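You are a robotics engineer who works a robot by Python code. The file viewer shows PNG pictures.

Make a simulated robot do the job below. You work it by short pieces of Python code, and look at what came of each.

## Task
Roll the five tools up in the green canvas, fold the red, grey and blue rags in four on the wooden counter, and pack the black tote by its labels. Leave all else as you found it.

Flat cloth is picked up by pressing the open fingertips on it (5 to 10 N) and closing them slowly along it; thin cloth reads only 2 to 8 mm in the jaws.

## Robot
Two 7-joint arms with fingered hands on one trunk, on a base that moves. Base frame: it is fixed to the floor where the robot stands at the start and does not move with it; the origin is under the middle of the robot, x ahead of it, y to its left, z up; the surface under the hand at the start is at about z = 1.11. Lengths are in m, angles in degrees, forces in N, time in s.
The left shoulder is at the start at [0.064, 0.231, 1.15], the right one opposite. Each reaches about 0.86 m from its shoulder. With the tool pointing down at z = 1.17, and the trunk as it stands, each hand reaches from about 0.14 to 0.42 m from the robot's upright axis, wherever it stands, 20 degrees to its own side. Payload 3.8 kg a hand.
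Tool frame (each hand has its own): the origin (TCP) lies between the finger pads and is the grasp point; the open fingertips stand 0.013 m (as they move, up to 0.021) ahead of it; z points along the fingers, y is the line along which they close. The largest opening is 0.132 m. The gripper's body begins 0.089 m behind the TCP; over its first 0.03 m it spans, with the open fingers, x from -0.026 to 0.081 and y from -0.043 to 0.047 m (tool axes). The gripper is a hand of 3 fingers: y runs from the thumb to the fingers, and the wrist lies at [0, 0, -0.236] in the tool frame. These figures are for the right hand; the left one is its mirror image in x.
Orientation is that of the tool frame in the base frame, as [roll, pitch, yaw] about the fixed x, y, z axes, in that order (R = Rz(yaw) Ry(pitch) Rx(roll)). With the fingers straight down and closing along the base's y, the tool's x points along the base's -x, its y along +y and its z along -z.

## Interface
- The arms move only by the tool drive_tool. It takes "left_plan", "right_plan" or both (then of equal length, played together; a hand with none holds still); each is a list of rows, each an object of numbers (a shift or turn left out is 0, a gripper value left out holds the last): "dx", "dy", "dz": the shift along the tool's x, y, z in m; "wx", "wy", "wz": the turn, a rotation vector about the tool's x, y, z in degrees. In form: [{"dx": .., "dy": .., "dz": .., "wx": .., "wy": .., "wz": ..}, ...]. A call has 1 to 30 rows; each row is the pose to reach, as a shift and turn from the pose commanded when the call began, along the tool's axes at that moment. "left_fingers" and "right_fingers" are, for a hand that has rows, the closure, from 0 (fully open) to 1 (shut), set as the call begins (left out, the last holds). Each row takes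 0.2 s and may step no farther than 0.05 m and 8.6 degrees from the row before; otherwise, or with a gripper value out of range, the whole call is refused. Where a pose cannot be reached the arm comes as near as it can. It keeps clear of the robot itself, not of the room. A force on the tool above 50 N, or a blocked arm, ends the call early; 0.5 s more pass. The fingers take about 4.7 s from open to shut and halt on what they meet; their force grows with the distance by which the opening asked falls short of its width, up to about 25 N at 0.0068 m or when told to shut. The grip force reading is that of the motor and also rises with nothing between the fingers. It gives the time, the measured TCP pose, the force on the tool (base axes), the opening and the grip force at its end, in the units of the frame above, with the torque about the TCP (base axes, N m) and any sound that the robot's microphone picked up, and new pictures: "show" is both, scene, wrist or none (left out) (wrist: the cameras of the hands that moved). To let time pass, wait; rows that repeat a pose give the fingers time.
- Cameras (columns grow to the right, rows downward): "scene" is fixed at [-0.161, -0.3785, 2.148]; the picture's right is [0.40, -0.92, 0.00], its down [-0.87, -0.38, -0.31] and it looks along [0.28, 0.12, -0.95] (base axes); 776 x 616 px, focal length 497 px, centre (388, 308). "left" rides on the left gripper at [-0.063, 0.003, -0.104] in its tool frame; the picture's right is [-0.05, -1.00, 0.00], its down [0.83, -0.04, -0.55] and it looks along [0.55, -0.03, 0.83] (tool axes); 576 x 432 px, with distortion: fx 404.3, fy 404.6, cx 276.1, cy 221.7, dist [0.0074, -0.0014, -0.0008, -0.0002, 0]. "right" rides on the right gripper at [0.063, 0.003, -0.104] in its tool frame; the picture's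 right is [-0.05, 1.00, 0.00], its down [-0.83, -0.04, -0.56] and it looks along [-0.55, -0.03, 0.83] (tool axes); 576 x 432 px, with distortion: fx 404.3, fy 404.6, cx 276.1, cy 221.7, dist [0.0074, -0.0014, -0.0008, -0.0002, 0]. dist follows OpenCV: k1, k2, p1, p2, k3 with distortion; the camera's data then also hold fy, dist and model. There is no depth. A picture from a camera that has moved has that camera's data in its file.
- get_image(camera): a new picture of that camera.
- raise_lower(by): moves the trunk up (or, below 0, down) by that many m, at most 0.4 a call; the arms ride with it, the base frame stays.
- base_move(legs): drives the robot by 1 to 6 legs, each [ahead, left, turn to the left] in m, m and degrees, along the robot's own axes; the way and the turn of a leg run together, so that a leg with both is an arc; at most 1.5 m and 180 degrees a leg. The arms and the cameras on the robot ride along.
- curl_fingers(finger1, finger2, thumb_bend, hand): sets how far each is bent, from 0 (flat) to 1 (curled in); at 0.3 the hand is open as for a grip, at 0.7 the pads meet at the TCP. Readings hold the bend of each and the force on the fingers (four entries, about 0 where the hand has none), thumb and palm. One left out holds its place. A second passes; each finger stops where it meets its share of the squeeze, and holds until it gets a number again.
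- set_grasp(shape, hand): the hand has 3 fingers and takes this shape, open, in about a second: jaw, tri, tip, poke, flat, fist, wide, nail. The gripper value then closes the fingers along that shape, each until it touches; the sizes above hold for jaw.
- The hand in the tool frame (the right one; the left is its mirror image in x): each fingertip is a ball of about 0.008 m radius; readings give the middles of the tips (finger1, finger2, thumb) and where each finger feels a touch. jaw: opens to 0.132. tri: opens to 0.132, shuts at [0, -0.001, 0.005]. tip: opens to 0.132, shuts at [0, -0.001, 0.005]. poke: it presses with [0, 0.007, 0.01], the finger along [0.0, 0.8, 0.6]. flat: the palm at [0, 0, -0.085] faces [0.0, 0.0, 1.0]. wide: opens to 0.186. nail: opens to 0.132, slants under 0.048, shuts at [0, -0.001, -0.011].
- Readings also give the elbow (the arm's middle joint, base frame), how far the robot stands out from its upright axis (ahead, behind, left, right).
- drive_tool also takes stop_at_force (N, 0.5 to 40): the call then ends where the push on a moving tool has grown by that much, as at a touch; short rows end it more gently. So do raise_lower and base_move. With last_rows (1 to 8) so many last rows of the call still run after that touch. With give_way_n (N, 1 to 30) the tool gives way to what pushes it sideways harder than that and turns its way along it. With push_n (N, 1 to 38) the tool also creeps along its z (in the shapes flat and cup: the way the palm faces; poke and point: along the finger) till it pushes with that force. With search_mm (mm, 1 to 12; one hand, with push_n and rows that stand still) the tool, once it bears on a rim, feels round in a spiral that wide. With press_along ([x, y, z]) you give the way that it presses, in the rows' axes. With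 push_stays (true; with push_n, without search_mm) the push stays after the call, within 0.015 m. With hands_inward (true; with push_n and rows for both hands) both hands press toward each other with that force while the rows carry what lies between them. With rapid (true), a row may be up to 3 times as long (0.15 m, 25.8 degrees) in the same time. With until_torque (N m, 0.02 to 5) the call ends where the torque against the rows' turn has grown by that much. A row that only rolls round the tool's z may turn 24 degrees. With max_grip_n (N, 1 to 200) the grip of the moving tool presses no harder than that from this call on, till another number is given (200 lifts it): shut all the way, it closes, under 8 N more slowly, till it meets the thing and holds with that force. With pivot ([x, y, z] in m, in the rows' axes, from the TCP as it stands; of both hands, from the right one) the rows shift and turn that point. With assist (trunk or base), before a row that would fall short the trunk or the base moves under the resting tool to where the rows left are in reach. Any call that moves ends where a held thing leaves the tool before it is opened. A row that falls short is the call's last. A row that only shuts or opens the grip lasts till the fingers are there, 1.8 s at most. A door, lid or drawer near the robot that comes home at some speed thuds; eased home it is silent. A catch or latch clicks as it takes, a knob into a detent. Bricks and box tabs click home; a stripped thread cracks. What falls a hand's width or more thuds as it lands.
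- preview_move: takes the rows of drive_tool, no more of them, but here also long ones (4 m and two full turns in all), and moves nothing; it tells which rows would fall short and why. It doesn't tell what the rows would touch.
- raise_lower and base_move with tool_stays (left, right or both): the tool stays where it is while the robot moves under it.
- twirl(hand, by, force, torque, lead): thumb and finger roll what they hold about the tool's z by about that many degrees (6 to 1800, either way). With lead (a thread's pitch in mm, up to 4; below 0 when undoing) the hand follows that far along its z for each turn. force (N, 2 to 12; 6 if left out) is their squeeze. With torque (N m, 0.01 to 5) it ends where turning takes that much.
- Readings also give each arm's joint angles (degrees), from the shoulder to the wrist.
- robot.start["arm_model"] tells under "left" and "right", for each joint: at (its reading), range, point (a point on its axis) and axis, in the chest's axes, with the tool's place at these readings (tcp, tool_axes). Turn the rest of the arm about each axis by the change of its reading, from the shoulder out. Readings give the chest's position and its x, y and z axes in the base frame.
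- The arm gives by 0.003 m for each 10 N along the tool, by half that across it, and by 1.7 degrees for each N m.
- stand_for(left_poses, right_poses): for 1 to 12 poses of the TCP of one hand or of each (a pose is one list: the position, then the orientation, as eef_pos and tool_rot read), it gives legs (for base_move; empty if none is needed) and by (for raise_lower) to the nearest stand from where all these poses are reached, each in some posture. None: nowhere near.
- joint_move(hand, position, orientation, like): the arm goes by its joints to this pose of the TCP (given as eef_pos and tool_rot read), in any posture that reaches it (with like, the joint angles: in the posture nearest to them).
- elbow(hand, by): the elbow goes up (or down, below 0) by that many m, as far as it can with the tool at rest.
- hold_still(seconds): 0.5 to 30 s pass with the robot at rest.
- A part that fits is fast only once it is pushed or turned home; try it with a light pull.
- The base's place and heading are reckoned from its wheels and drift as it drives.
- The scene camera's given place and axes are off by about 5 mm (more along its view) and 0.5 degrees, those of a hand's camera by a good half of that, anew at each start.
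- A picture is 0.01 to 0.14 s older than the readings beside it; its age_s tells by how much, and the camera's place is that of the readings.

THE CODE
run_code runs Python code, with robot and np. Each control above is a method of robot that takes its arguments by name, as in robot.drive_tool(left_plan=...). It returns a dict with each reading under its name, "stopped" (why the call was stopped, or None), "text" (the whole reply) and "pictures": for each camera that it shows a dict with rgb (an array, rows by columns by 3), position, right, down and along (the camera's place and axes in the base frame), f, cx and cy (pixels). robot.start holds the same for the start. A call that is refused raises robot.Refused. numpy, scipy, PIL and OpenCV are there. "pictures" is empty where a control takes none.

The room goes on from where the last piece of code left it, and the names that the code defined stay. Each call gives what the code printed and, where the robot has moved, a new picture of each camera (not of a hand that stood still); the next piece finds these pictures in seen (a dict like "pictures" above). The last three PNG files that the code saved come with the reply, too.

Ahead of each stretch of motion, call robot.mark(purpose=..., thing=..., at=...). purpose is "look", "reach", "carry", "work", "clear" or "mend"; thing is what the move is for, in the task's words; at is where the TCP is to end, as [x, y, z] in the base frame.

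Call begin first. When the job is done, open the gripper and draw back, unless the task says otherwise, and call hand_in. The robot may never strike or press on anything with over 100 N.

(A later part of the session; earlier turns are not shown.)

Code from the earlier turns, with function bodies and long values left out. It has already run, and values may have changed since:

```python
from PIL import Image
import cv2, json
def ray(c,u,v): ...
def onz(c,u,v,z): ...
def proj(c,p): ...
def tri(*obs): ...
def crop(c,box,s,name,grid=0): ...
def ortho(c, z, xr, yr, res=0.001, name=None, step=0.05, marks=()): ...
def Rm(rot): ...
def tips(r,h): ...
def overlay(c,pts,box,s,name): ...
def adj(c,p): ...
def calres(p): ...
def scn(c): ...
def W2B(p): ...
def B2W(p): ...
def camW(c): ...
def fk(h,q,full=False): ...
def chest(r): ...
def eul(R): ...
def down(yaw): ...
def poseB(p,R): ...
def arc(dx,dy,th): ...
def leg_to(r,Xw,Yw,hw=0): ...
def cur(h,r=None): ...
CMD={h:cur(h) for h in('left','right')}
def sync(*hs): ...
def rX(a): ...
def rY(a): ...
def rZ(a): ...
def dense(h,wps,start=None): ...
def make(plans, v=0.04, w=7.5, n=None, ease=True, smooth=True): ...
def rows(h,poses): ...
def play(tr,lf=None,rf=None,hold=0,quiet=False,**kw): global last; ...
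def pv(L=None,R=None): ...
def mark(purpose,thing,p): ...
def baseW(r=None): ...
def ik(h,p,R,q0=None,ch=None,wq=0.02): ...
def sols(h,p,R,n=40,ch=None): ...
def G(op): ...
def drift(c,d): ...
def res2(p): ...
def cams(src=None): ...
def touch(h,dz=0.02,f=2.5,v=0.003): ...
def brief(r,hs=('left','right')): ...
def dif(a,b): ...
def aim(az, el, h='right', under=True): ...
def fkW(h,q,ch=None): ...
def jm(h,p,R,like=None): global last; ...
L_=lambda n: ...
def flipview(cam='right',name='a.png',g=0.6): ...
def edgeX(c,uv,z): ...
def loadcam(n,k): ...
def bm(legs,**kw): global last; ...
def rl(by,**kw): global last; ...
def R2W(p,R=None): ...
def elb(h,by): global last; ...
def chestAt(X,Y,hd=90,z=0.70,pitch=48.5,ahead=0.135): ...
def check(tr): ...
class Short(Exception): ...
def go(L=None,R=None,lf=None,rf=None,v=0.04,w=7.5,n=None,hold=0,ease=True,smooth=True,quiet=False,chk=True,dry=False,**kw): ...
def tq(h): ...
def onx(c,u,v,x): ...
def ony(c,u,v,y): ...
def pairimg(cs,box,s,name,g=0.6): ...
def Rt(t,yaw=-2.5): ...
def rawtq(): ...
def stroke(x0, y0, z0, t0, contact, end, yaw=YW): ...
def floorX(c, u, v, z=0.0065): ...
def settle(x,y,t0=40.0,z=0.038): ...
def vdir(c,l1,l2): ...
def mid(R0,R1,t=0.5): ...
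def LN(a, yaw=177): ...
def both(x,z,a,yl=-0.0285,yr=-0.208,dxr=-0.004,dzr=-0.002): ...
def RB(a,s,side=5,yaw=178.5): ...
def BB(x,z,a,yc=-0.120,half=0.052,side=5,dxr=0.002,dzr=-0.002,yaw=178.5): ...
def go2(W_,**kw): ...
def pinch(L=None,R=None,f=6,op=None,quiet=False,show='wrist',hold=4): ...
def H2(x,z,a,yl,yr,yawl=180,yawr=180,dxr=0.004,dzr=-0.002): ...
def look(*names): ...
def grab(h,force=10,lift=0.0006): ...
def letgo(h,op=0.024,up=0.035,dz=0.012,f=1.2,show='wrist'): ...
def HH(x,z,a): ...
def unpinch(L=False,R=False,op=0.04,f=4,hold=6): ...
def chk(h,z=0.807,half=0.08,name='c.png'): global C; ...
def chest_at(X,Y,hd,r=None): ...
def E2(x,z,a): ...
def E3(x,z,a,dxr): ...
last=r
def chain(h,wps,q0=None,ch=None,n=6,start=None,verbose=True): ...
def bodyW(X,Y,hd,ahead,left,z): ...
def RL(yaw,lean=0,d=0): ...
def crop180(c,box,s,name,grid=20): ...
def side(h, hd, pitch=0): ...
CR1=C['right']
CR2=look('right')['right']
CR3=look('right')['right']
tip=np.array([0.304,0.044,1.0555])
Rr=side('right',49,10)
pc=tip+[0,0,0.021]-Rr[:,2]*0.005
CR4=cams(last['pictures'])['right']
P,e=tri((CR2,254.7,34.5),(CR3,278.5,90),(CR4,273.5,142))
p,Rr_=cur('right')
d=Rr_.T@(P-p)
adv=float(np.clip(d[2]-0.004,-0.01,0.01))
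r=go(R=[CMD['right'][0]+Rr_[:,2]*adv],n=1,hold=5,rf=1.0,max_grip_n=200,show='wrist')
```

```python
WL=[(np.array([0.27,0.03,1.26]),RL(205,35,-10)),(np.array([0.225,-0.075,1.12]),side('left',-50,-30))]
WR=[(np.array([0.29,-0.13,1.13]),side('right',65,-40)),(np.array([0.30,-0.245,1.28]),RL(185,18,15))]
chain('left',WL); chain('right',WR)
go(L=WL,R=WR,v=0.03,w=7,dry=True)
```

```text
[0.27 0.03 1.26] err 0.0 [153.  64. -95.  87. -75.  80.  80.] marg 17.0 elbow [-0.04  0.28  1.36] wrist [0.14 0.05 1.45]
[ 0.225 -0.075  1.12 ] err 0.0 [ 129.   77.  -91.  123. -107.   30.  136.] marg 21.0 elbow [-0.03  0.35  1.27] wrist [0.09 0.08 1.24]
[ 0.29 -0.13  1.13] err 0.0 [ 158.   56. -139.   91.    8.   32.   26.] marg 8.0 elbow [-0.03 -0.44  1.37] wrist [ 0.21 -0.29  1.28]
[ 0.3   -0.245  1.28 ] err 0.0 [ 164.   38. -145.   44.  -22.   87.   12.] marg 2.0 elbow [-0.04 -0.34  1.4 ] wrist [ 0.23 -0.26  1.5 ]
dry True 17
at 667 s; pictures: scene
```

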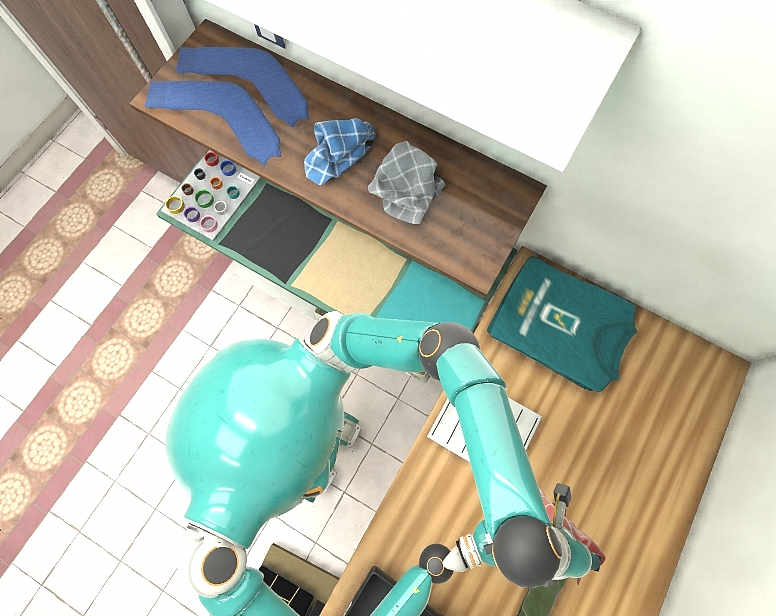

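```python
WL=[(np.array([0.27,0.01,1.26]),RL(205,35,-10)),(np.array([0.235,-0.115,1.12]),side('left',-48,-30))]
WR=[(np.array([0.29,-0.145,1.13]),side('right',65,-40)),(np.array([0.30,-0.28,1.28]),RL(185,18,15))]
mark('work','red rag',WR[1][0])
r=go(L=WL,R=WR,v=0.028,w=6.5,show='wrist')
print(B2W(r['right_elbow']),B2W(r['left_elbow']))
```

```text
t=671.1 
  L p=[ 0.2353 -0.1155  1.1198] z=[ 0.58 -0.65 -0.5 ] y=[-0.75 -0.67 -0.  ] F=[ 0.1 -0.1  0.6] open=0.0000 grip=25.0 ff=[0.1, 0.0, 0.0, 0.1, 0.1] q=[129, 68, -90, 120, -114, 34, 146]
  R p=[ 0.3009 -0.2785  1.2801] z=[ 0.3   0.08 -0.95] y=[-0.95 -0.08 -0.3 ] F=[ 0.3  0.7 -3.2] open=0.0000 grip=25.3 ff=[0.1, 0.0, 0.1, 0.0, 0.0] q=[157, 48, -119, 46, -46, 93, 18]
[-0.0254 -0.3878  1.3799] [0.0004 0.3173 1.2708]
at 672 s; pictures: scene, right, left
```

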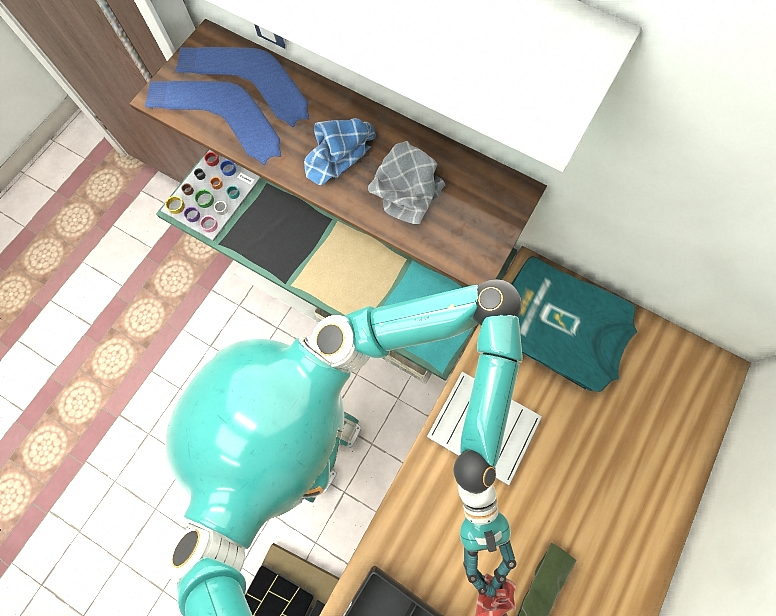

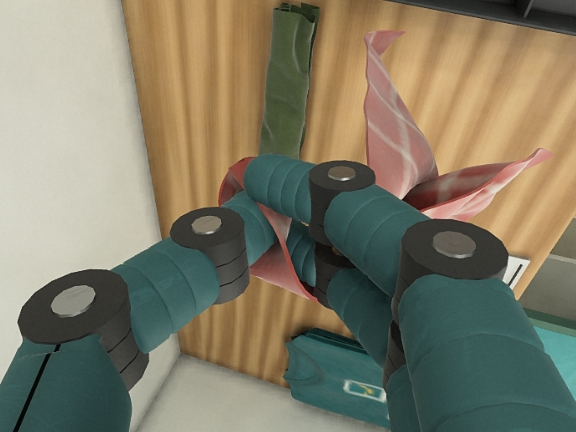

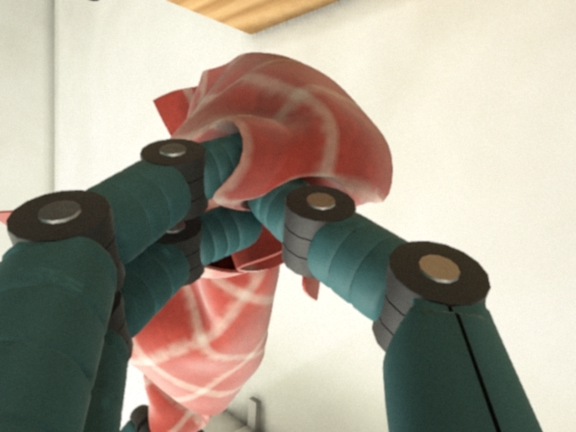

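```python
mark('reach','red rag',[0.30,-0.25,1.07])
r=go(L=[None],n=1,hold=4,lf=G(0.06),quiet=True)
WL=[(np.array([0.195,-0.135,1.04]),side('left',-48,0))]
r=go(L=WL,v=0.025,w=6,hold=4)
print(B2W(r['left_elbow']))
C=look(); CL1=C['left']
crop180(CL1,(100,0,476,432),2.3,'a.png')
```

```text
t=677.1 
  L p=[ 0.1951 -0.1353  1.0398] z=[ 0.67 -0.74  0.  ] y=[-0.74 -0.67  0.  ] F=[-0.2  0.3  0.4] open=0.0597 grip=0.0 ff=[0.1, 0.1, 0.0, 0.1, 0.0] q=[48, 34, -31, 131, -164, 41, 120]
[-0.0648  0.2743  0.8828]
at 678 s; pictures: scene, left, a.png
```

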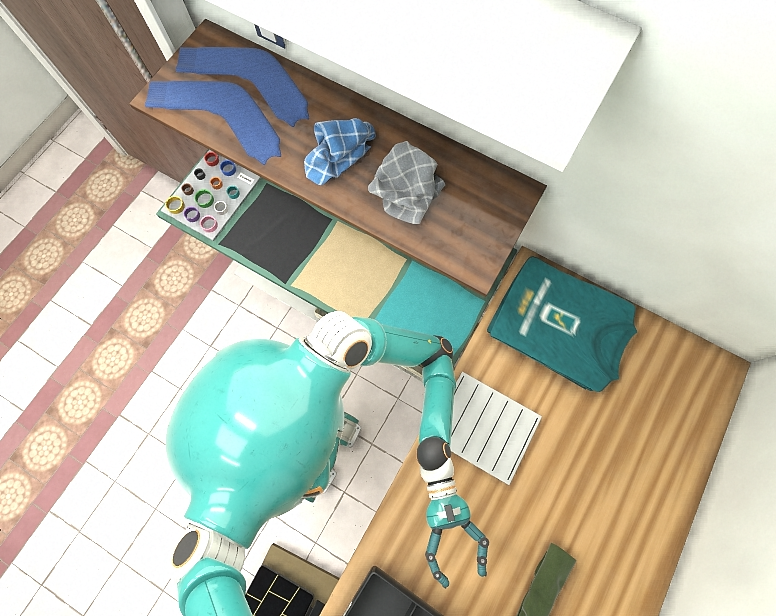

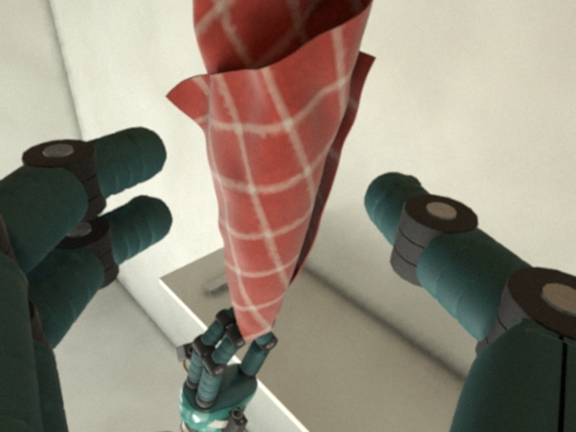

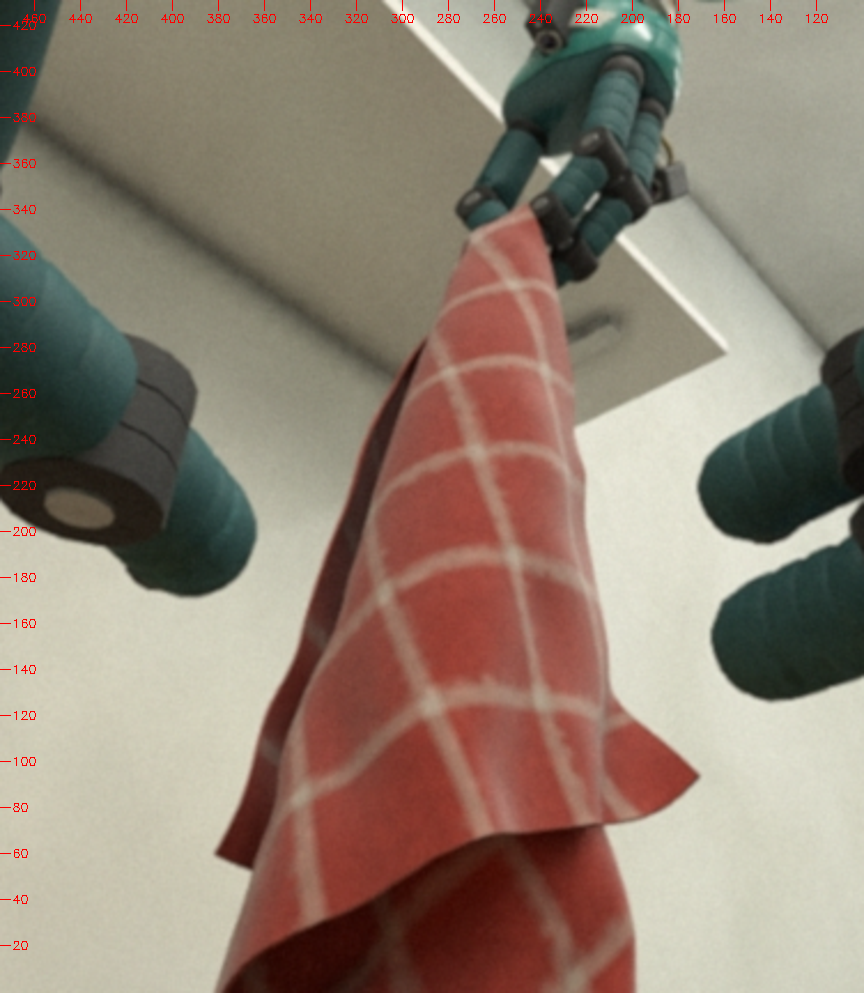

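```python
CR=C['right']; o,d=ray(CL1,171,94); a=CR['rgb'].copy()
for t in np.arange(0.18,0.36,0.02):
    P=o+d*t; u,v=proj(CR,P); cv2.circle(a,(int(u),int(v)),2,(0,255,255),-1); print(round(t,2),P.round(3),np.linalg.norm(P-cur('right')[0]).round(3),round(u),round(v))
Image.fromarray(a).resize((1008,756)).save('a.png')
```

```text
0.18 [ 0.205 -0.212  1.029] 0.278 479 123
0.2 [ 0.214 -0.229  1.034] 0.266 475 104
0.22 [ 0.223 -0.246  1.04 ] 0.255 470 83
0.24 [ 0.232 -0.263  1.046] 0.245 465 61
0.26 [ 0.241 -0.28   1.052] 0.237 459 36
0.28 [ 0.25  -0.296  1.057] 0.23 453 9
0.3 [ 0.259 -0.313  1.063] 0.224 446 -20
0.32 [ 0.268 -0.33   1.069] 0.22 438 -53
0.34 [ 0.277 -0.347  1.075] 0.218 430 -90
at 678 s; pictures: a.png
```

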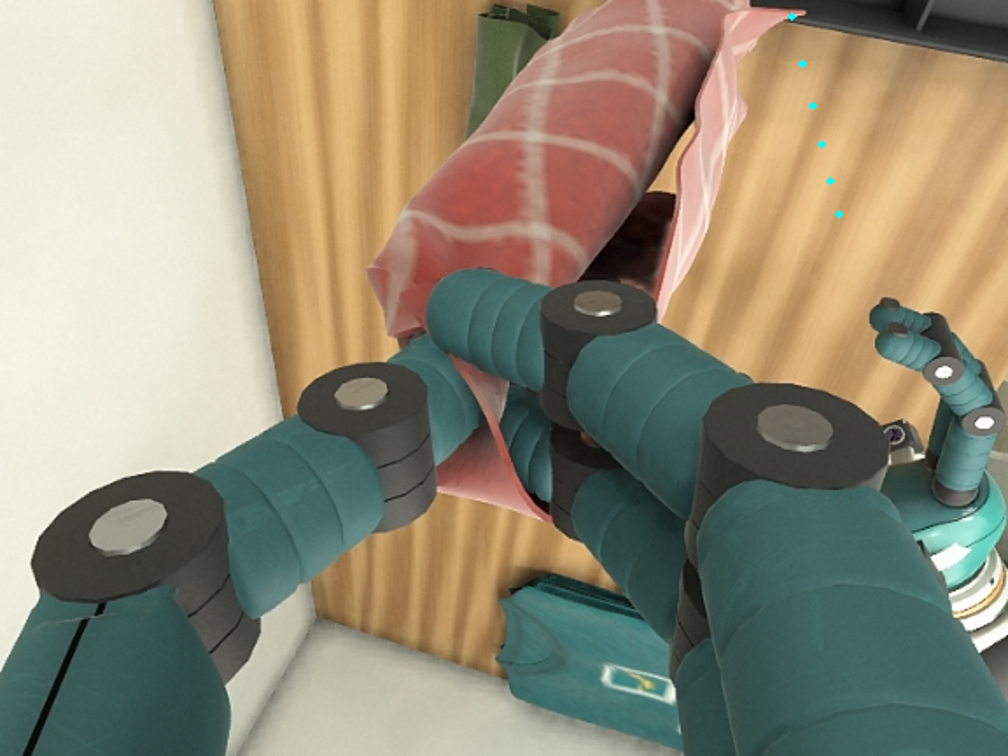

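```python
P,e=tri((CL1,171,94),(CR,460,7)); print(P,e)
WR=[(np.array([0.32,-0.268,1.28]),RL(130,20,-5))]
Rl=side('left',-48,-18); tipg=np.array([0.278,-0.235,1.057])
WL=[(tipg-Rl[:,2]*0.11,Rl)]
chain('right',WR); chain('left',WL+[(tipg,Rl)])
r=go(L=WL,R=WR,lf=G(0.045),v=0.025,w=6,hold=4)
print(B2W(r['left_elbow']))
C=look(); CL1=C['left']; CR=C['right']
crop180(CL1,(100,0,476,432),2.3,'a.png')
```

```text
[ 0.2478 -0.297   1.0571] [0.002188059113245412, 0.0021880591132454196]
[ 0.32  -0.268  1.28 ] err 0.0 [ 158.   40. -128.   40.  -43.   91.   70.] marg 12.0 elbow [-0.02 -0.35  1.38] wrist [ 0.24 -0.26  1.5 ]
[ 0.208 -0.157  1.091] err 0.0 [  73.   35.  -30.  128. -143.   70.  124.] marg 16.0 elbow [0.03 0.24 0.98] wrist [0.06 0.01 1.16]
[ 0.278 -0.235  1.057] err 0.0 [  78.   25.  -37.  106. -149.   59.  119.] marg 15.0 elbow [0.05 0.18 0.98] wrist [ 0.13 -0.07  1.13]
t=683.7 
  L p=[ 0.2082 -0.1576  1.0908] z=[ 0.63 -0.71 -0.31] y=[-0.74 -0.67  0.  ] F=[-0.   0.2  0.1] open=0.0447 grip=0.1 ff=[0.0, 0.0, 0.0, 0.0, 0.0] q=[72, 34, -29, 127, -143, 71, 122]
  R p=[ 0.3206 -0.2671  1.2804] z=[ 0.34 -0.03 -0.94] y=[-0.61  0.76 -0.24] F=[ 0.5  0.2 -2.3] open=0.0000 grip=24.9 ff=[0.1, 0.0, 0.0, 0.0, 0.0] q=[156, 42, -120, 40, -50, 93, 72]
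[0.0313 0.2376 0.9731]
at 684 s; pictures: scene, right, left, a.png
```

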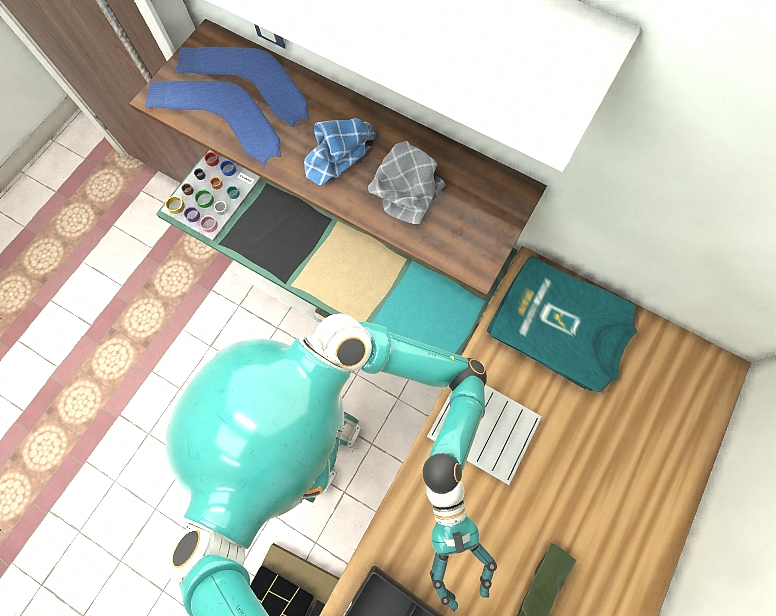

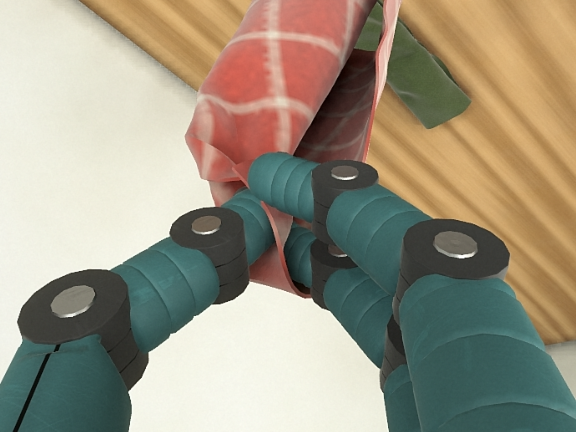

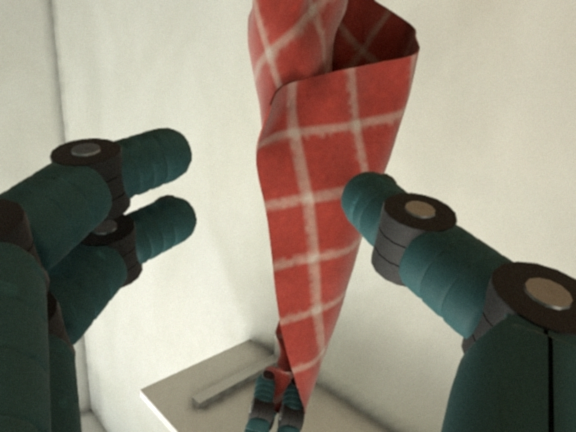

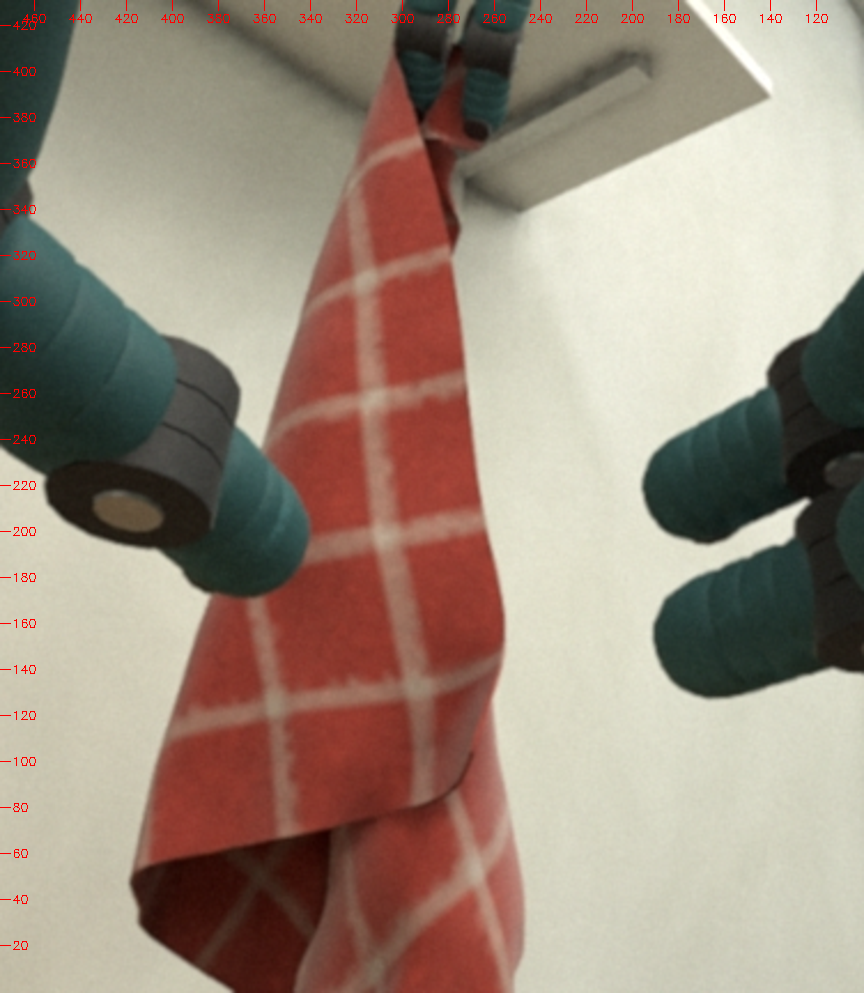

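```python
o,d=ray(CL1,269,103)
for t in (0.19,0.20,0.21,0.22,0.23): P=o+d*t; print(t,P.round(3),np.linalg.norm(P-cur('right')[0]).round(3))
tip=o+d*0.208
g=cur('right')[0]; g2=tip+rZ(-40)@(g-tip); print(g2)
WR=[(g2,rZ(-25)@RL(115,20,-5))]
Rl=side('left',-45,-15); WL=[(tip-Rl[:,2]*0.075+[0,0,0.003],Rl)]
chain('right',WR)
r=go(L=WL,R=WR,v=0.02,w=5,hold=4)
C=look(); CL1=C['left']; CR=C['right']
crop180(CL1,(100,0,476,432),2.3,'a.png')
```

```text
0.19 [ 0.253 -0.213  1.062] 0.235
0.2 [ 0.26  -0.22   1.062] 0.232
0.21 [ 0.267 -0.228  1.061] 0.229
0.22 [ 0.273 -0.235  1.061] 0.226
0.23 [ 0.28  -0.243  1.061] 0.224
[ 0.2815 -0.293   1.2804]
[ 0.282 -0.293  1.28 ] err 0.0 [ 164.   44. -130.   52.  -49.   93.  114.] marg 6.0 elbow [-0.05 -0.37  1.4 ] wrist [ 0.21 -0.25  1.5 ]
t=686.6 
  L p=[ 0.2143 -0.1753  1.0841] z=[ 0.68 -0.68 -0.26] y=[-0.71 -0.71  0.  ] F=[-0.1  0.1  0.2] open=0.0447 grip=0.0 ff=[0.0, 0.1, 0.0, 0.0, 0.0] q=[71, 29, -32, 126, -153, 70, 125]
  R p=[ 0.2828 -0.2922  1.2808] z=[ 0.3  -0.18 -0.94] y=[ 0.02  0.98 -0.18] F=[ 0.1  0.2 -2.2] open=0.0000 grip=24.9 ff=[0.1, 0.0, 0.1, 0.0, 0.0] q=[160, 46, -119, 52, -57, 97, 116]
at 687 s; pictures: scene, right, left, a.png
```

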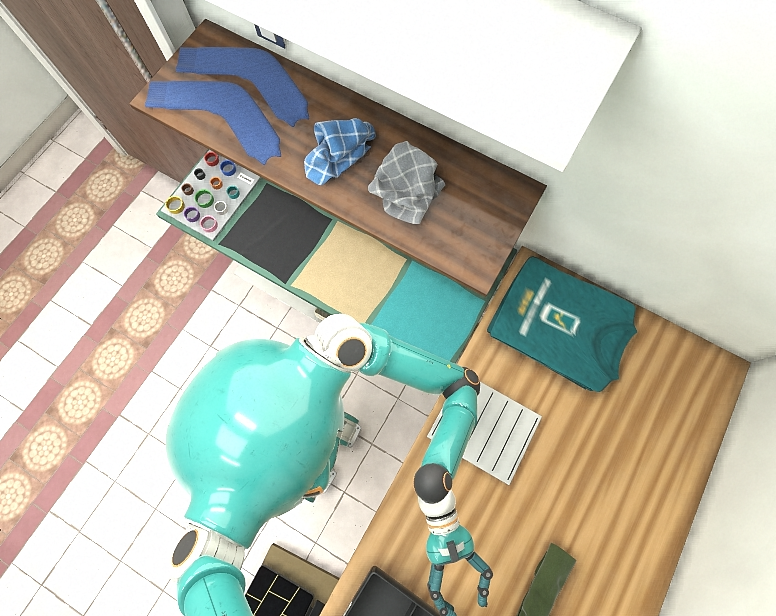

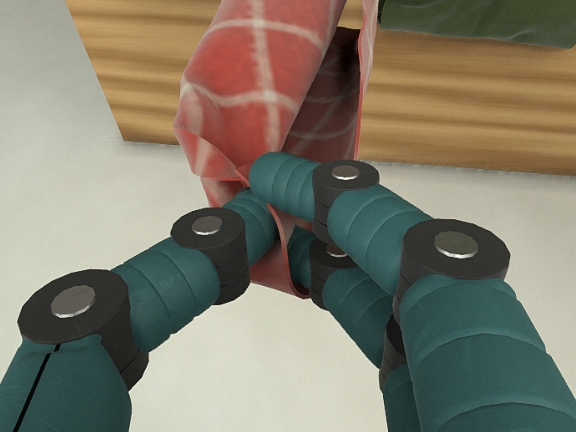

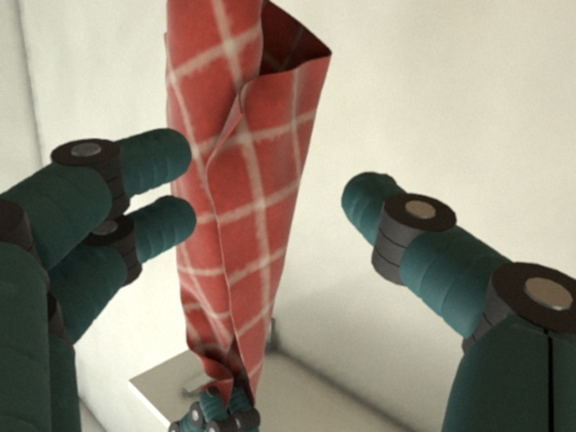

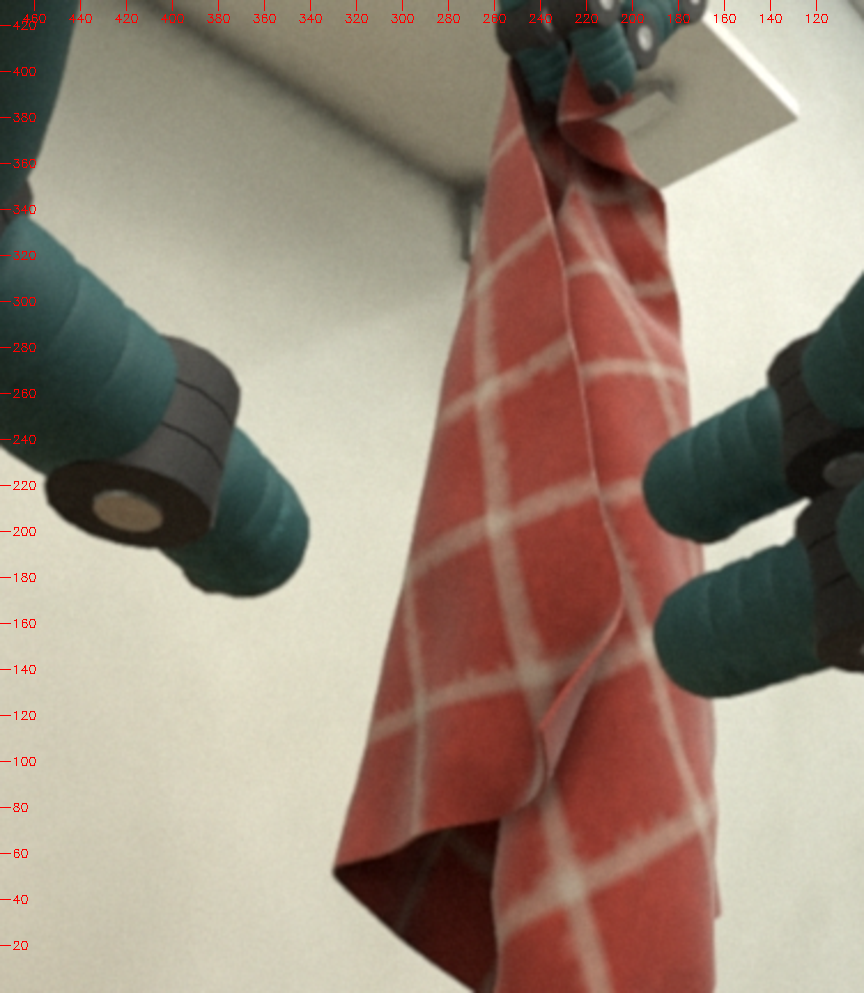

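```python
o,d=ray(CL1,240,113)
for t in (0.16,0.17,0.18,0.19,0.20): P=o+d*t; print(t,P.round(3),np.linalg.norm(P-cur('right')[0]).round(3))
tip=o+d*0.178
Rl=side('left',-42,-15)
r=go(L=[(tip-Rl[:,2]*0.03+[0,0,0.002],Rl)],lf=G(0.036),v=0.015,hold=2)
CL2=look('left')['left']
crop180(CL2,(130,20,430,320),3,'a.png',grid=10)
crop180(CL1,(190,60,290,190),6,'b.png',grid=10)
```

```text
0.16 [ 0.234 -0.215  1.062] 0.237
0.17 [ 0.241 -0.223  1.062] 0.233
0.18 [ 0.247 -0.23   1.063] 0.229
0.19 [ 0.254 -0.238  1.064] 0.226
0.2 [ 0.26  -0.245  1.064] 0.222
t=688.7 
  L p=[ 0.2243 -0.2098  1.0728] z=[ 0.72 -0.65 -0.26] y=[-0.67 -0.74 -0.  ] F=[-0.2  0.3  0.5] open=0.0340 grip=0.1 ff=[0.1, 0.0, 0.0, 0.0, 0.0] q=[72, 23, -36, 121, -162, 71, 128]
at 689 s; pictures: scene, left, a.png, b.png
```

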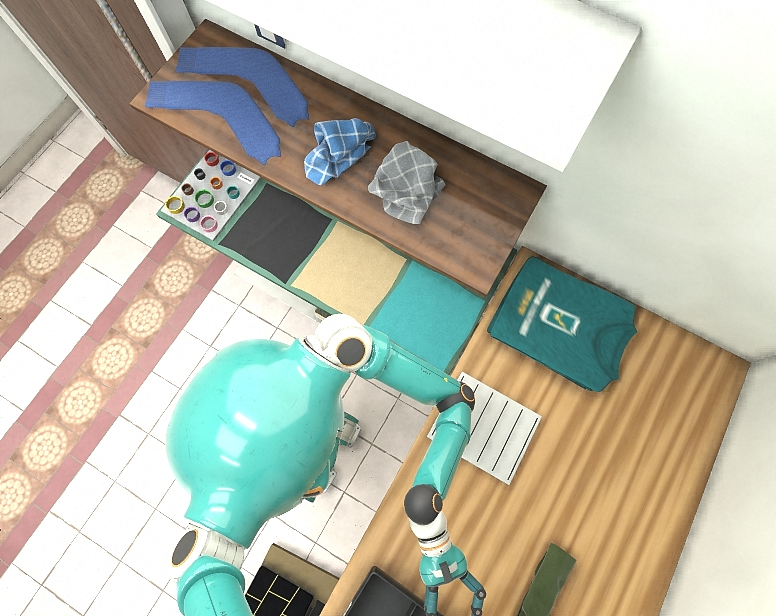

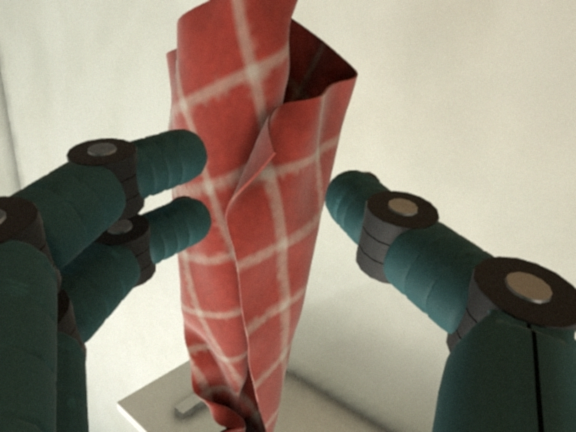

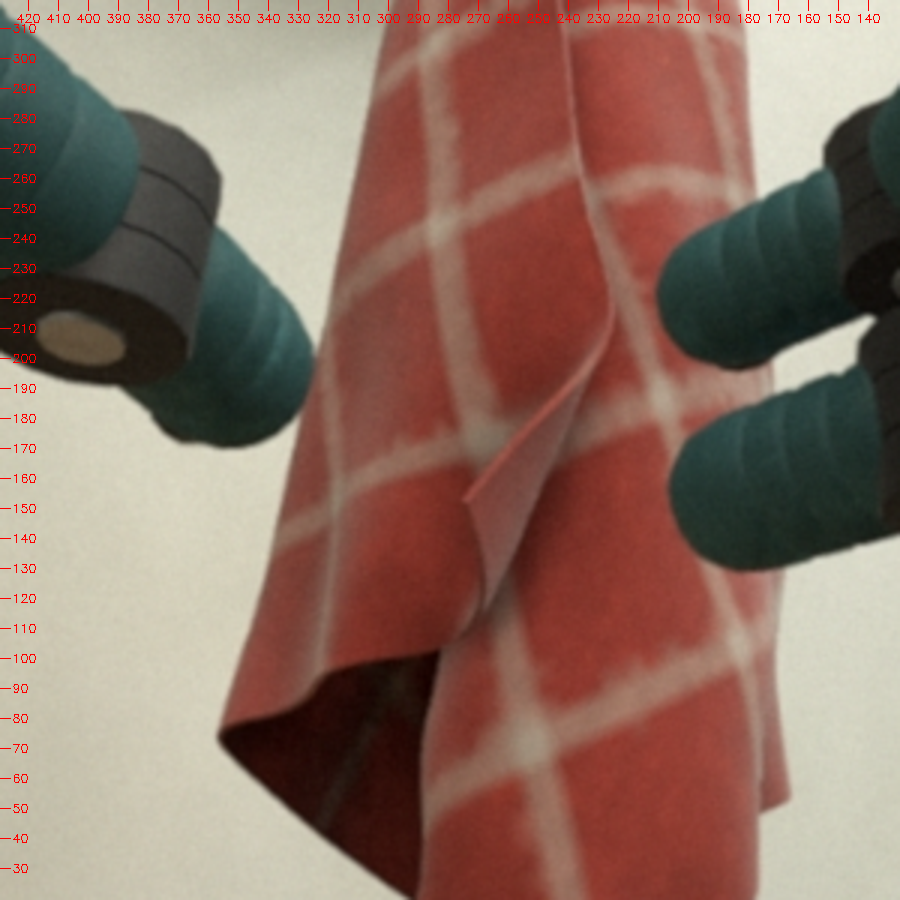

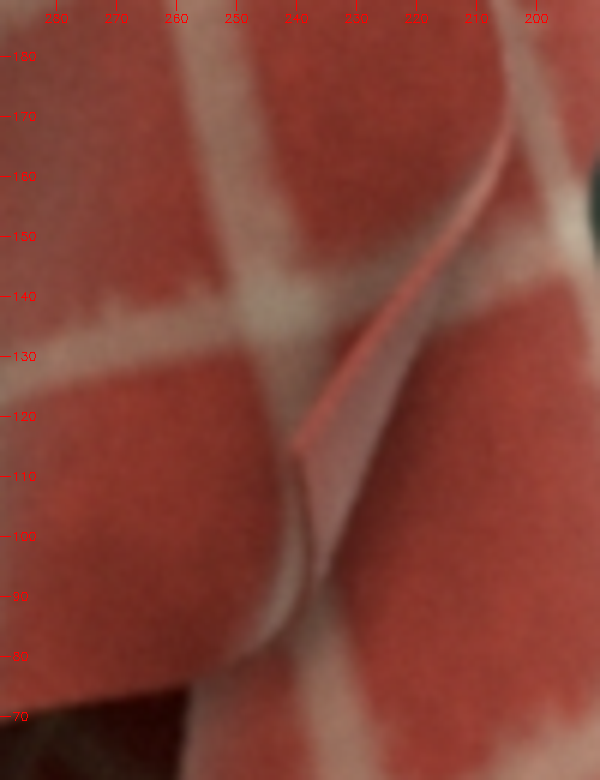

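```python
p,Rl_=cur('left')
for nm,a,b in [('tip',(240.5,114.5),(274,153)),('cross',(244,138),(268.5,173)),('body cross',(193,152),(208,186)),('body2',(228,47),(251,71)),('edge2',(214,218),(238,265))]:
    P,e=tri((CL1,*a),(CL2,*b)); print(nm,P.round(4),round(e[0],4),(Rl_.T@(P-p)).round(4))
```

```text
tip [ 0.2518 -0.235   1.064 ] 0.0002 [0.001  0.0003 0.0383]
cross [ 0.2736 -0.257   1.0782] 0.0001 [0.0228 0.0019 0.0645]
body cross [ 0.2632 -0.2881  1.0892] 0.0003 [0.0368 0.032  0.0744]
body2 [ 0.2698 -0.2664  1.0343] 0.0 [-0.0187  0.0114  0.0792]
edge2 [ 0.2515 -0.2534  1.1171] 0.0004 [0.0555 0.0141 0.0364]
at 689 s; pictures: none, as the robot has not moved
```

```python
pg=p+Rl_@np.array([0.014,0.003,0.047])
r=go(L=[pg],v=0.015,hold=0,quiet=True)
r=go(L=[None],n=1,hold=5,lf=1.0,max_grip_n=200,show='wrist'); print(last['left_fingertips'])
```

```text
t=693.4 
  L p=[ 0.2586 -0.2453  1.0743] z=[ 0.72 -0.65 -0.26] y=[-0.67 -0.74  0.  ] F=[-0.2  0.2  0.1] open=0.0000 grip=25.3 ff=[0.1, 0.0, 0.1, 0.0, 0.1] q=[77, 19, -38, 110, -162, 66, 127]
[[-0.0113, 0.0043, 0.0056], [0.0118, 0.0038, 0.0062], [0.0004, -0.0031, 0.0046]]
at 693 s; pictures: scene, left
```

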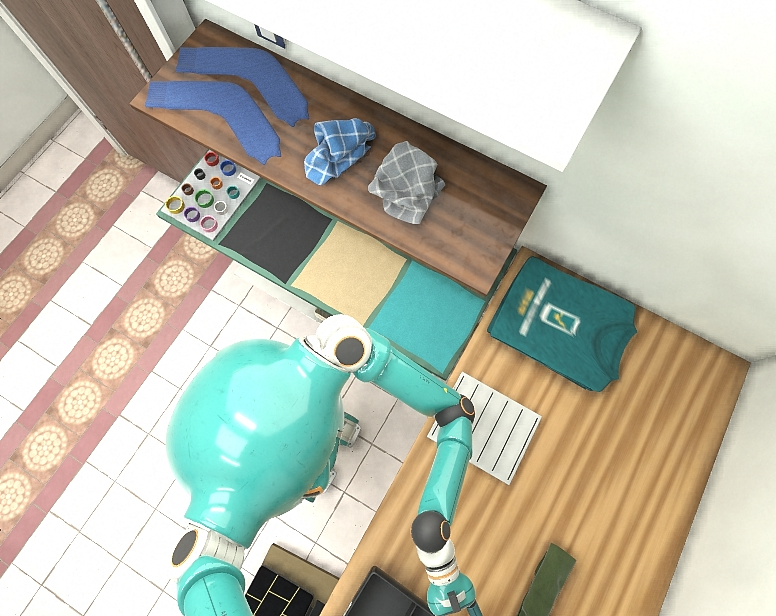

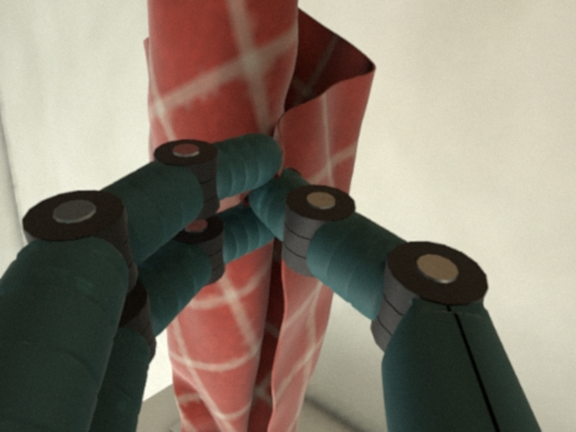

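```python
CLc=look('left')['left']; crop180(CLc,(180,80,380,280),4,'a.png',grid=10)
r=go(L=[pg-Rl_[:,2]*0.04],v=0.015,hold=2,show='wrist'); print(last['left_fingertips'])
```

```text
t=694.7 
  L p=[ 0.23   -0.2188  1.084 ] z=[ 0.72 -0.65 -0.26] y=[-0.67 -0.74  0.  ] F=[-0.1  0.1  0.3] open=0.0000 grip=25.2 ff=[0.0, 0.0, 0.1, 0.0, 0.0] q=[75, 22, -36, 119, -161, 72, 127]
[[-0.0113, 0.0043, 0.0056], [0.0118, 0.0038, 0.0062], [0.0004, -0.0031, 0.0046]]
at 695 s; pictures: scene, left, a.png
```

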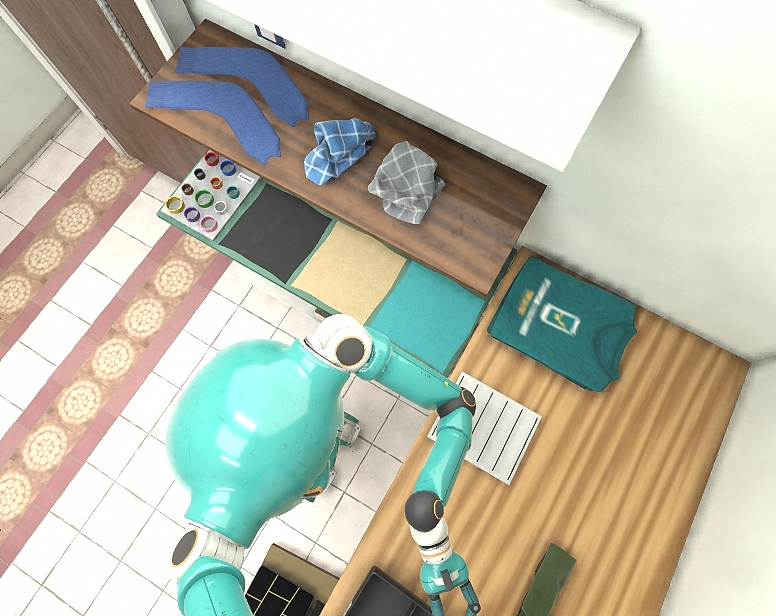

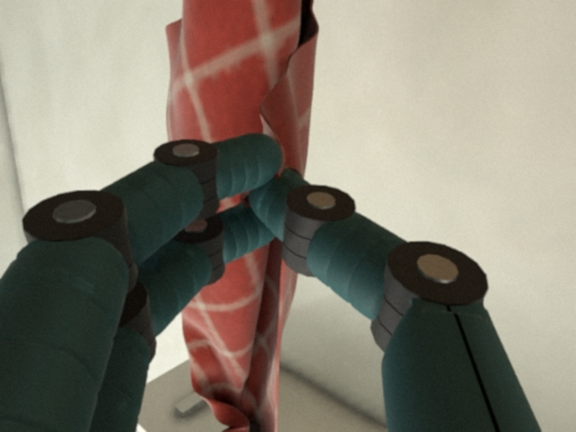

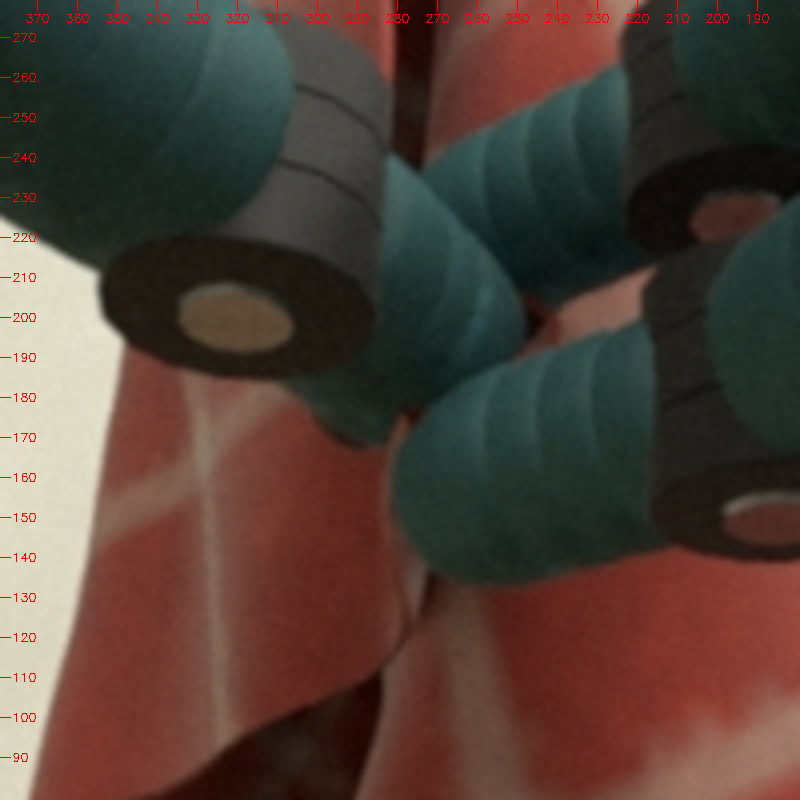

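```python
WL=[(np.array([0.22,-0.105,1.10]),side('left',-62,-52)),(np.array([0.21,0.025,1.12]),RB(10,1,8,180))]
WR=[(np.array([0.26,-0.25,1.23]),RL(135,15,0)),(np.array([0.21,-0.185,1.12]),RB(10,-1,0,180))]
mark('work','red rag',WL[1][0])
r=go(L=WL,R=WR,v=0.025,w=6,hold=3,show='wrist'); print(last['left_fingertips'],last['right_fingertips'])
print(B2W(r['right_elbow']),B2W(r['left_elbow']))
```

```text
t=699.6 
  L p=[0.2103 0.0248 1.1201] z=[ 0.17 -0.14 -0.98] y=[-0.99 -0.   -0.17] F=[ 0.3 -0.1  0. ] open=0.0000 grip=24.6 ff=[0.0, 0.0, 0.0, 0.1, 0.0] q=[115, 60, -55, 94, -79, 102, 64]
  R p=[ 0.2104 -0.1846  1.1205] z=[ 0.17 -0.   -0.99] y=[-0.99 -0.   -0.17] F=[ 0.3  0.6 -2.2] open=0.0000 grip=24.7 ff=[0.0, 0.0, 0.1, 0.0, 0.0] q=[149, 54, -105, 89, -59, 82, 58]
[[-0.0113, 0.0043, 0.0056], [0.0124, 0.0043, 0.0068], [0.0005, -0.0023, 0.0041]] [[0.012, 0.0017, 0.0053], [-0.0121, 0.0042, 0.0065], [-0.0003, -0.003, 0.004]]
[-0.0103 -0.4222  1.3521] [0.0368 0.2935 1.2229]
at 700 s; pictures: scene, right, left
```

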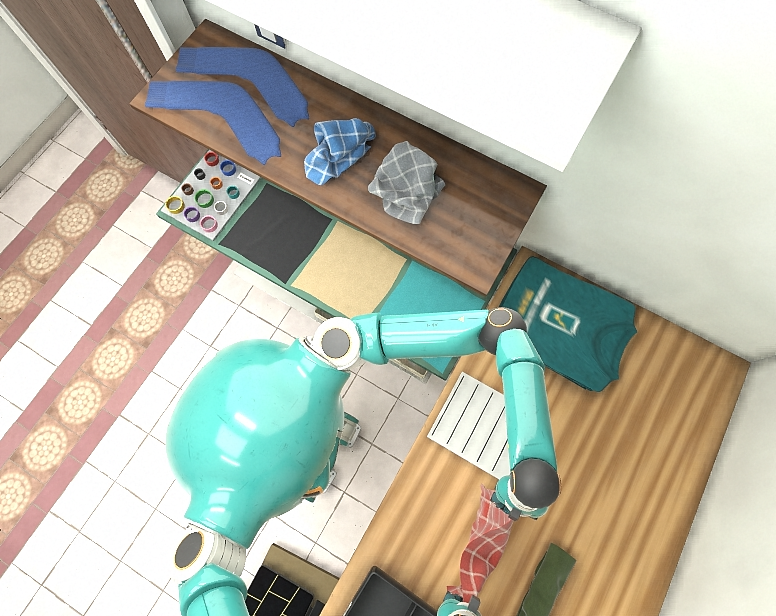

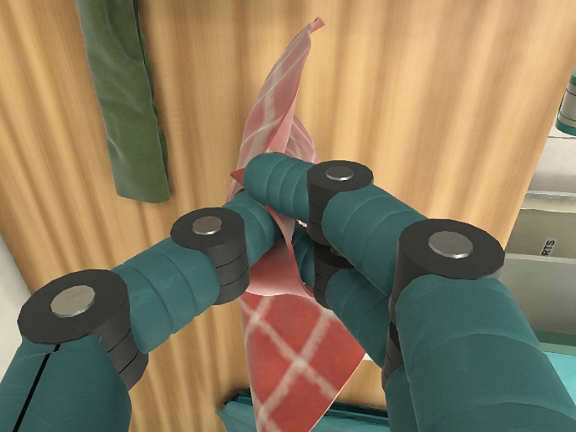

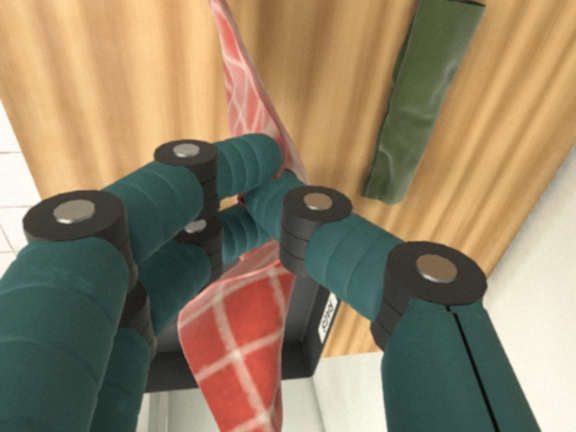

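```python
C=look()
crop(C['scene'],(420,470,560,616),6,'a.png',grid=10)
o,d=ray(C['right'],322,20); 
for z in (0.86,0.87,0.88,0.89): print(z,onz(C['right'],322,20,z).round(3), onz(C['scene'],483,487,z).round(3))
```

```text
0.86 [ 0.218 -0.2    0.86 ] [0.191 0.046 0.86 ]
0.87 [ 0.217 -0.202  0.87 ] [0.19  0.046 0.87 ]
0.88 [ 0.216 -0.203  0.88 ] [0.188 0.045 0.88 ]
0.89 [ 0.215 -0.204  0.89 ] [0.186 0.044 0.89 ]
at 704 s; pictures: a.png
```

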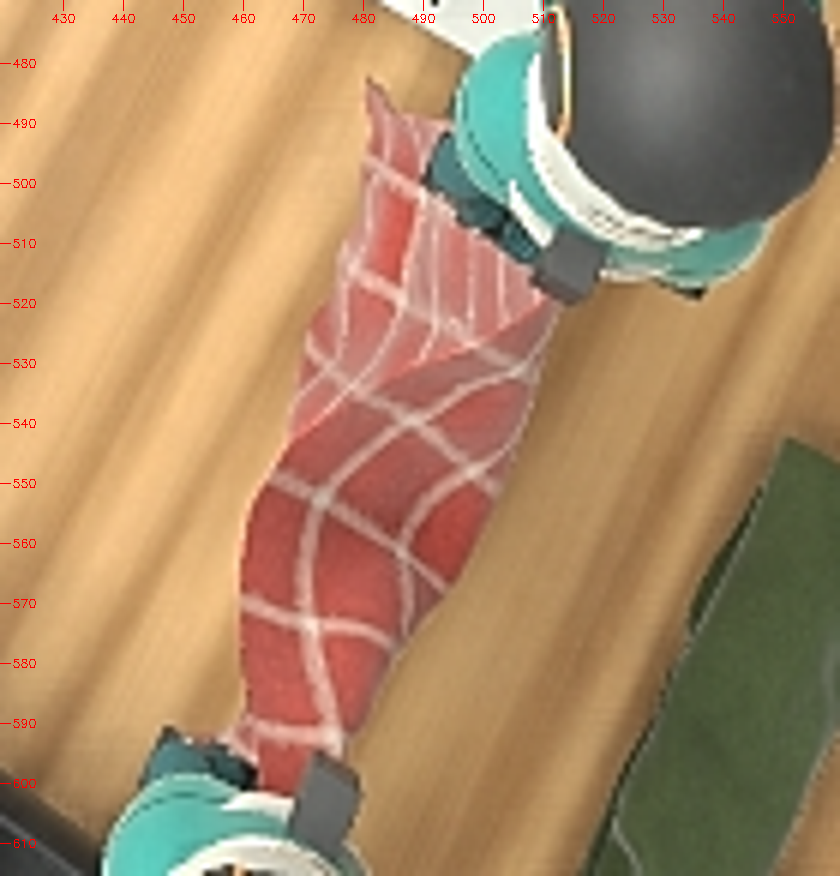

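```python
r=go(L=[(np.array([0.19,0.036,1.11]),RB(5,1,8,180))],R=[(np.array([0.19,-0.196,1.11]),RB(5,-1,0,180))],v=0.008,stop_at_force=1.8,hold=2,show='wrist')
C=look(); crop(C['scene'],(410,470,550,616),6,'a.png',grid=10)
```

```text
t=705.6 
  L p=[0.1905 0.0361 1.1105] z=[ 0.09 -0.14 -0.99] y=[-1.    0.   -0.09] F=[0.5 0.1 0.2] open=0.0000 grip=24.3 ff=[0.0, 0.1, 0.0, 0.1, 0.0] q=[116, 63, -58, 96, -73, 102, 64]
  R p=[ 0.1901 -0.196   1.1103] z=[ 0.09 -0.01 -1.  ] y=[-1.   -0.   -0.09] F=[ 0.3  0.5 -2.3] open=0.0000 grip=25.1 ff=[0.0, 0.0, 0.0, 0.1, 0.1] q=[148, 56, -105, 91, -56, 84, 58]
at 706 s; pictures: scene, right, left, a.png
```

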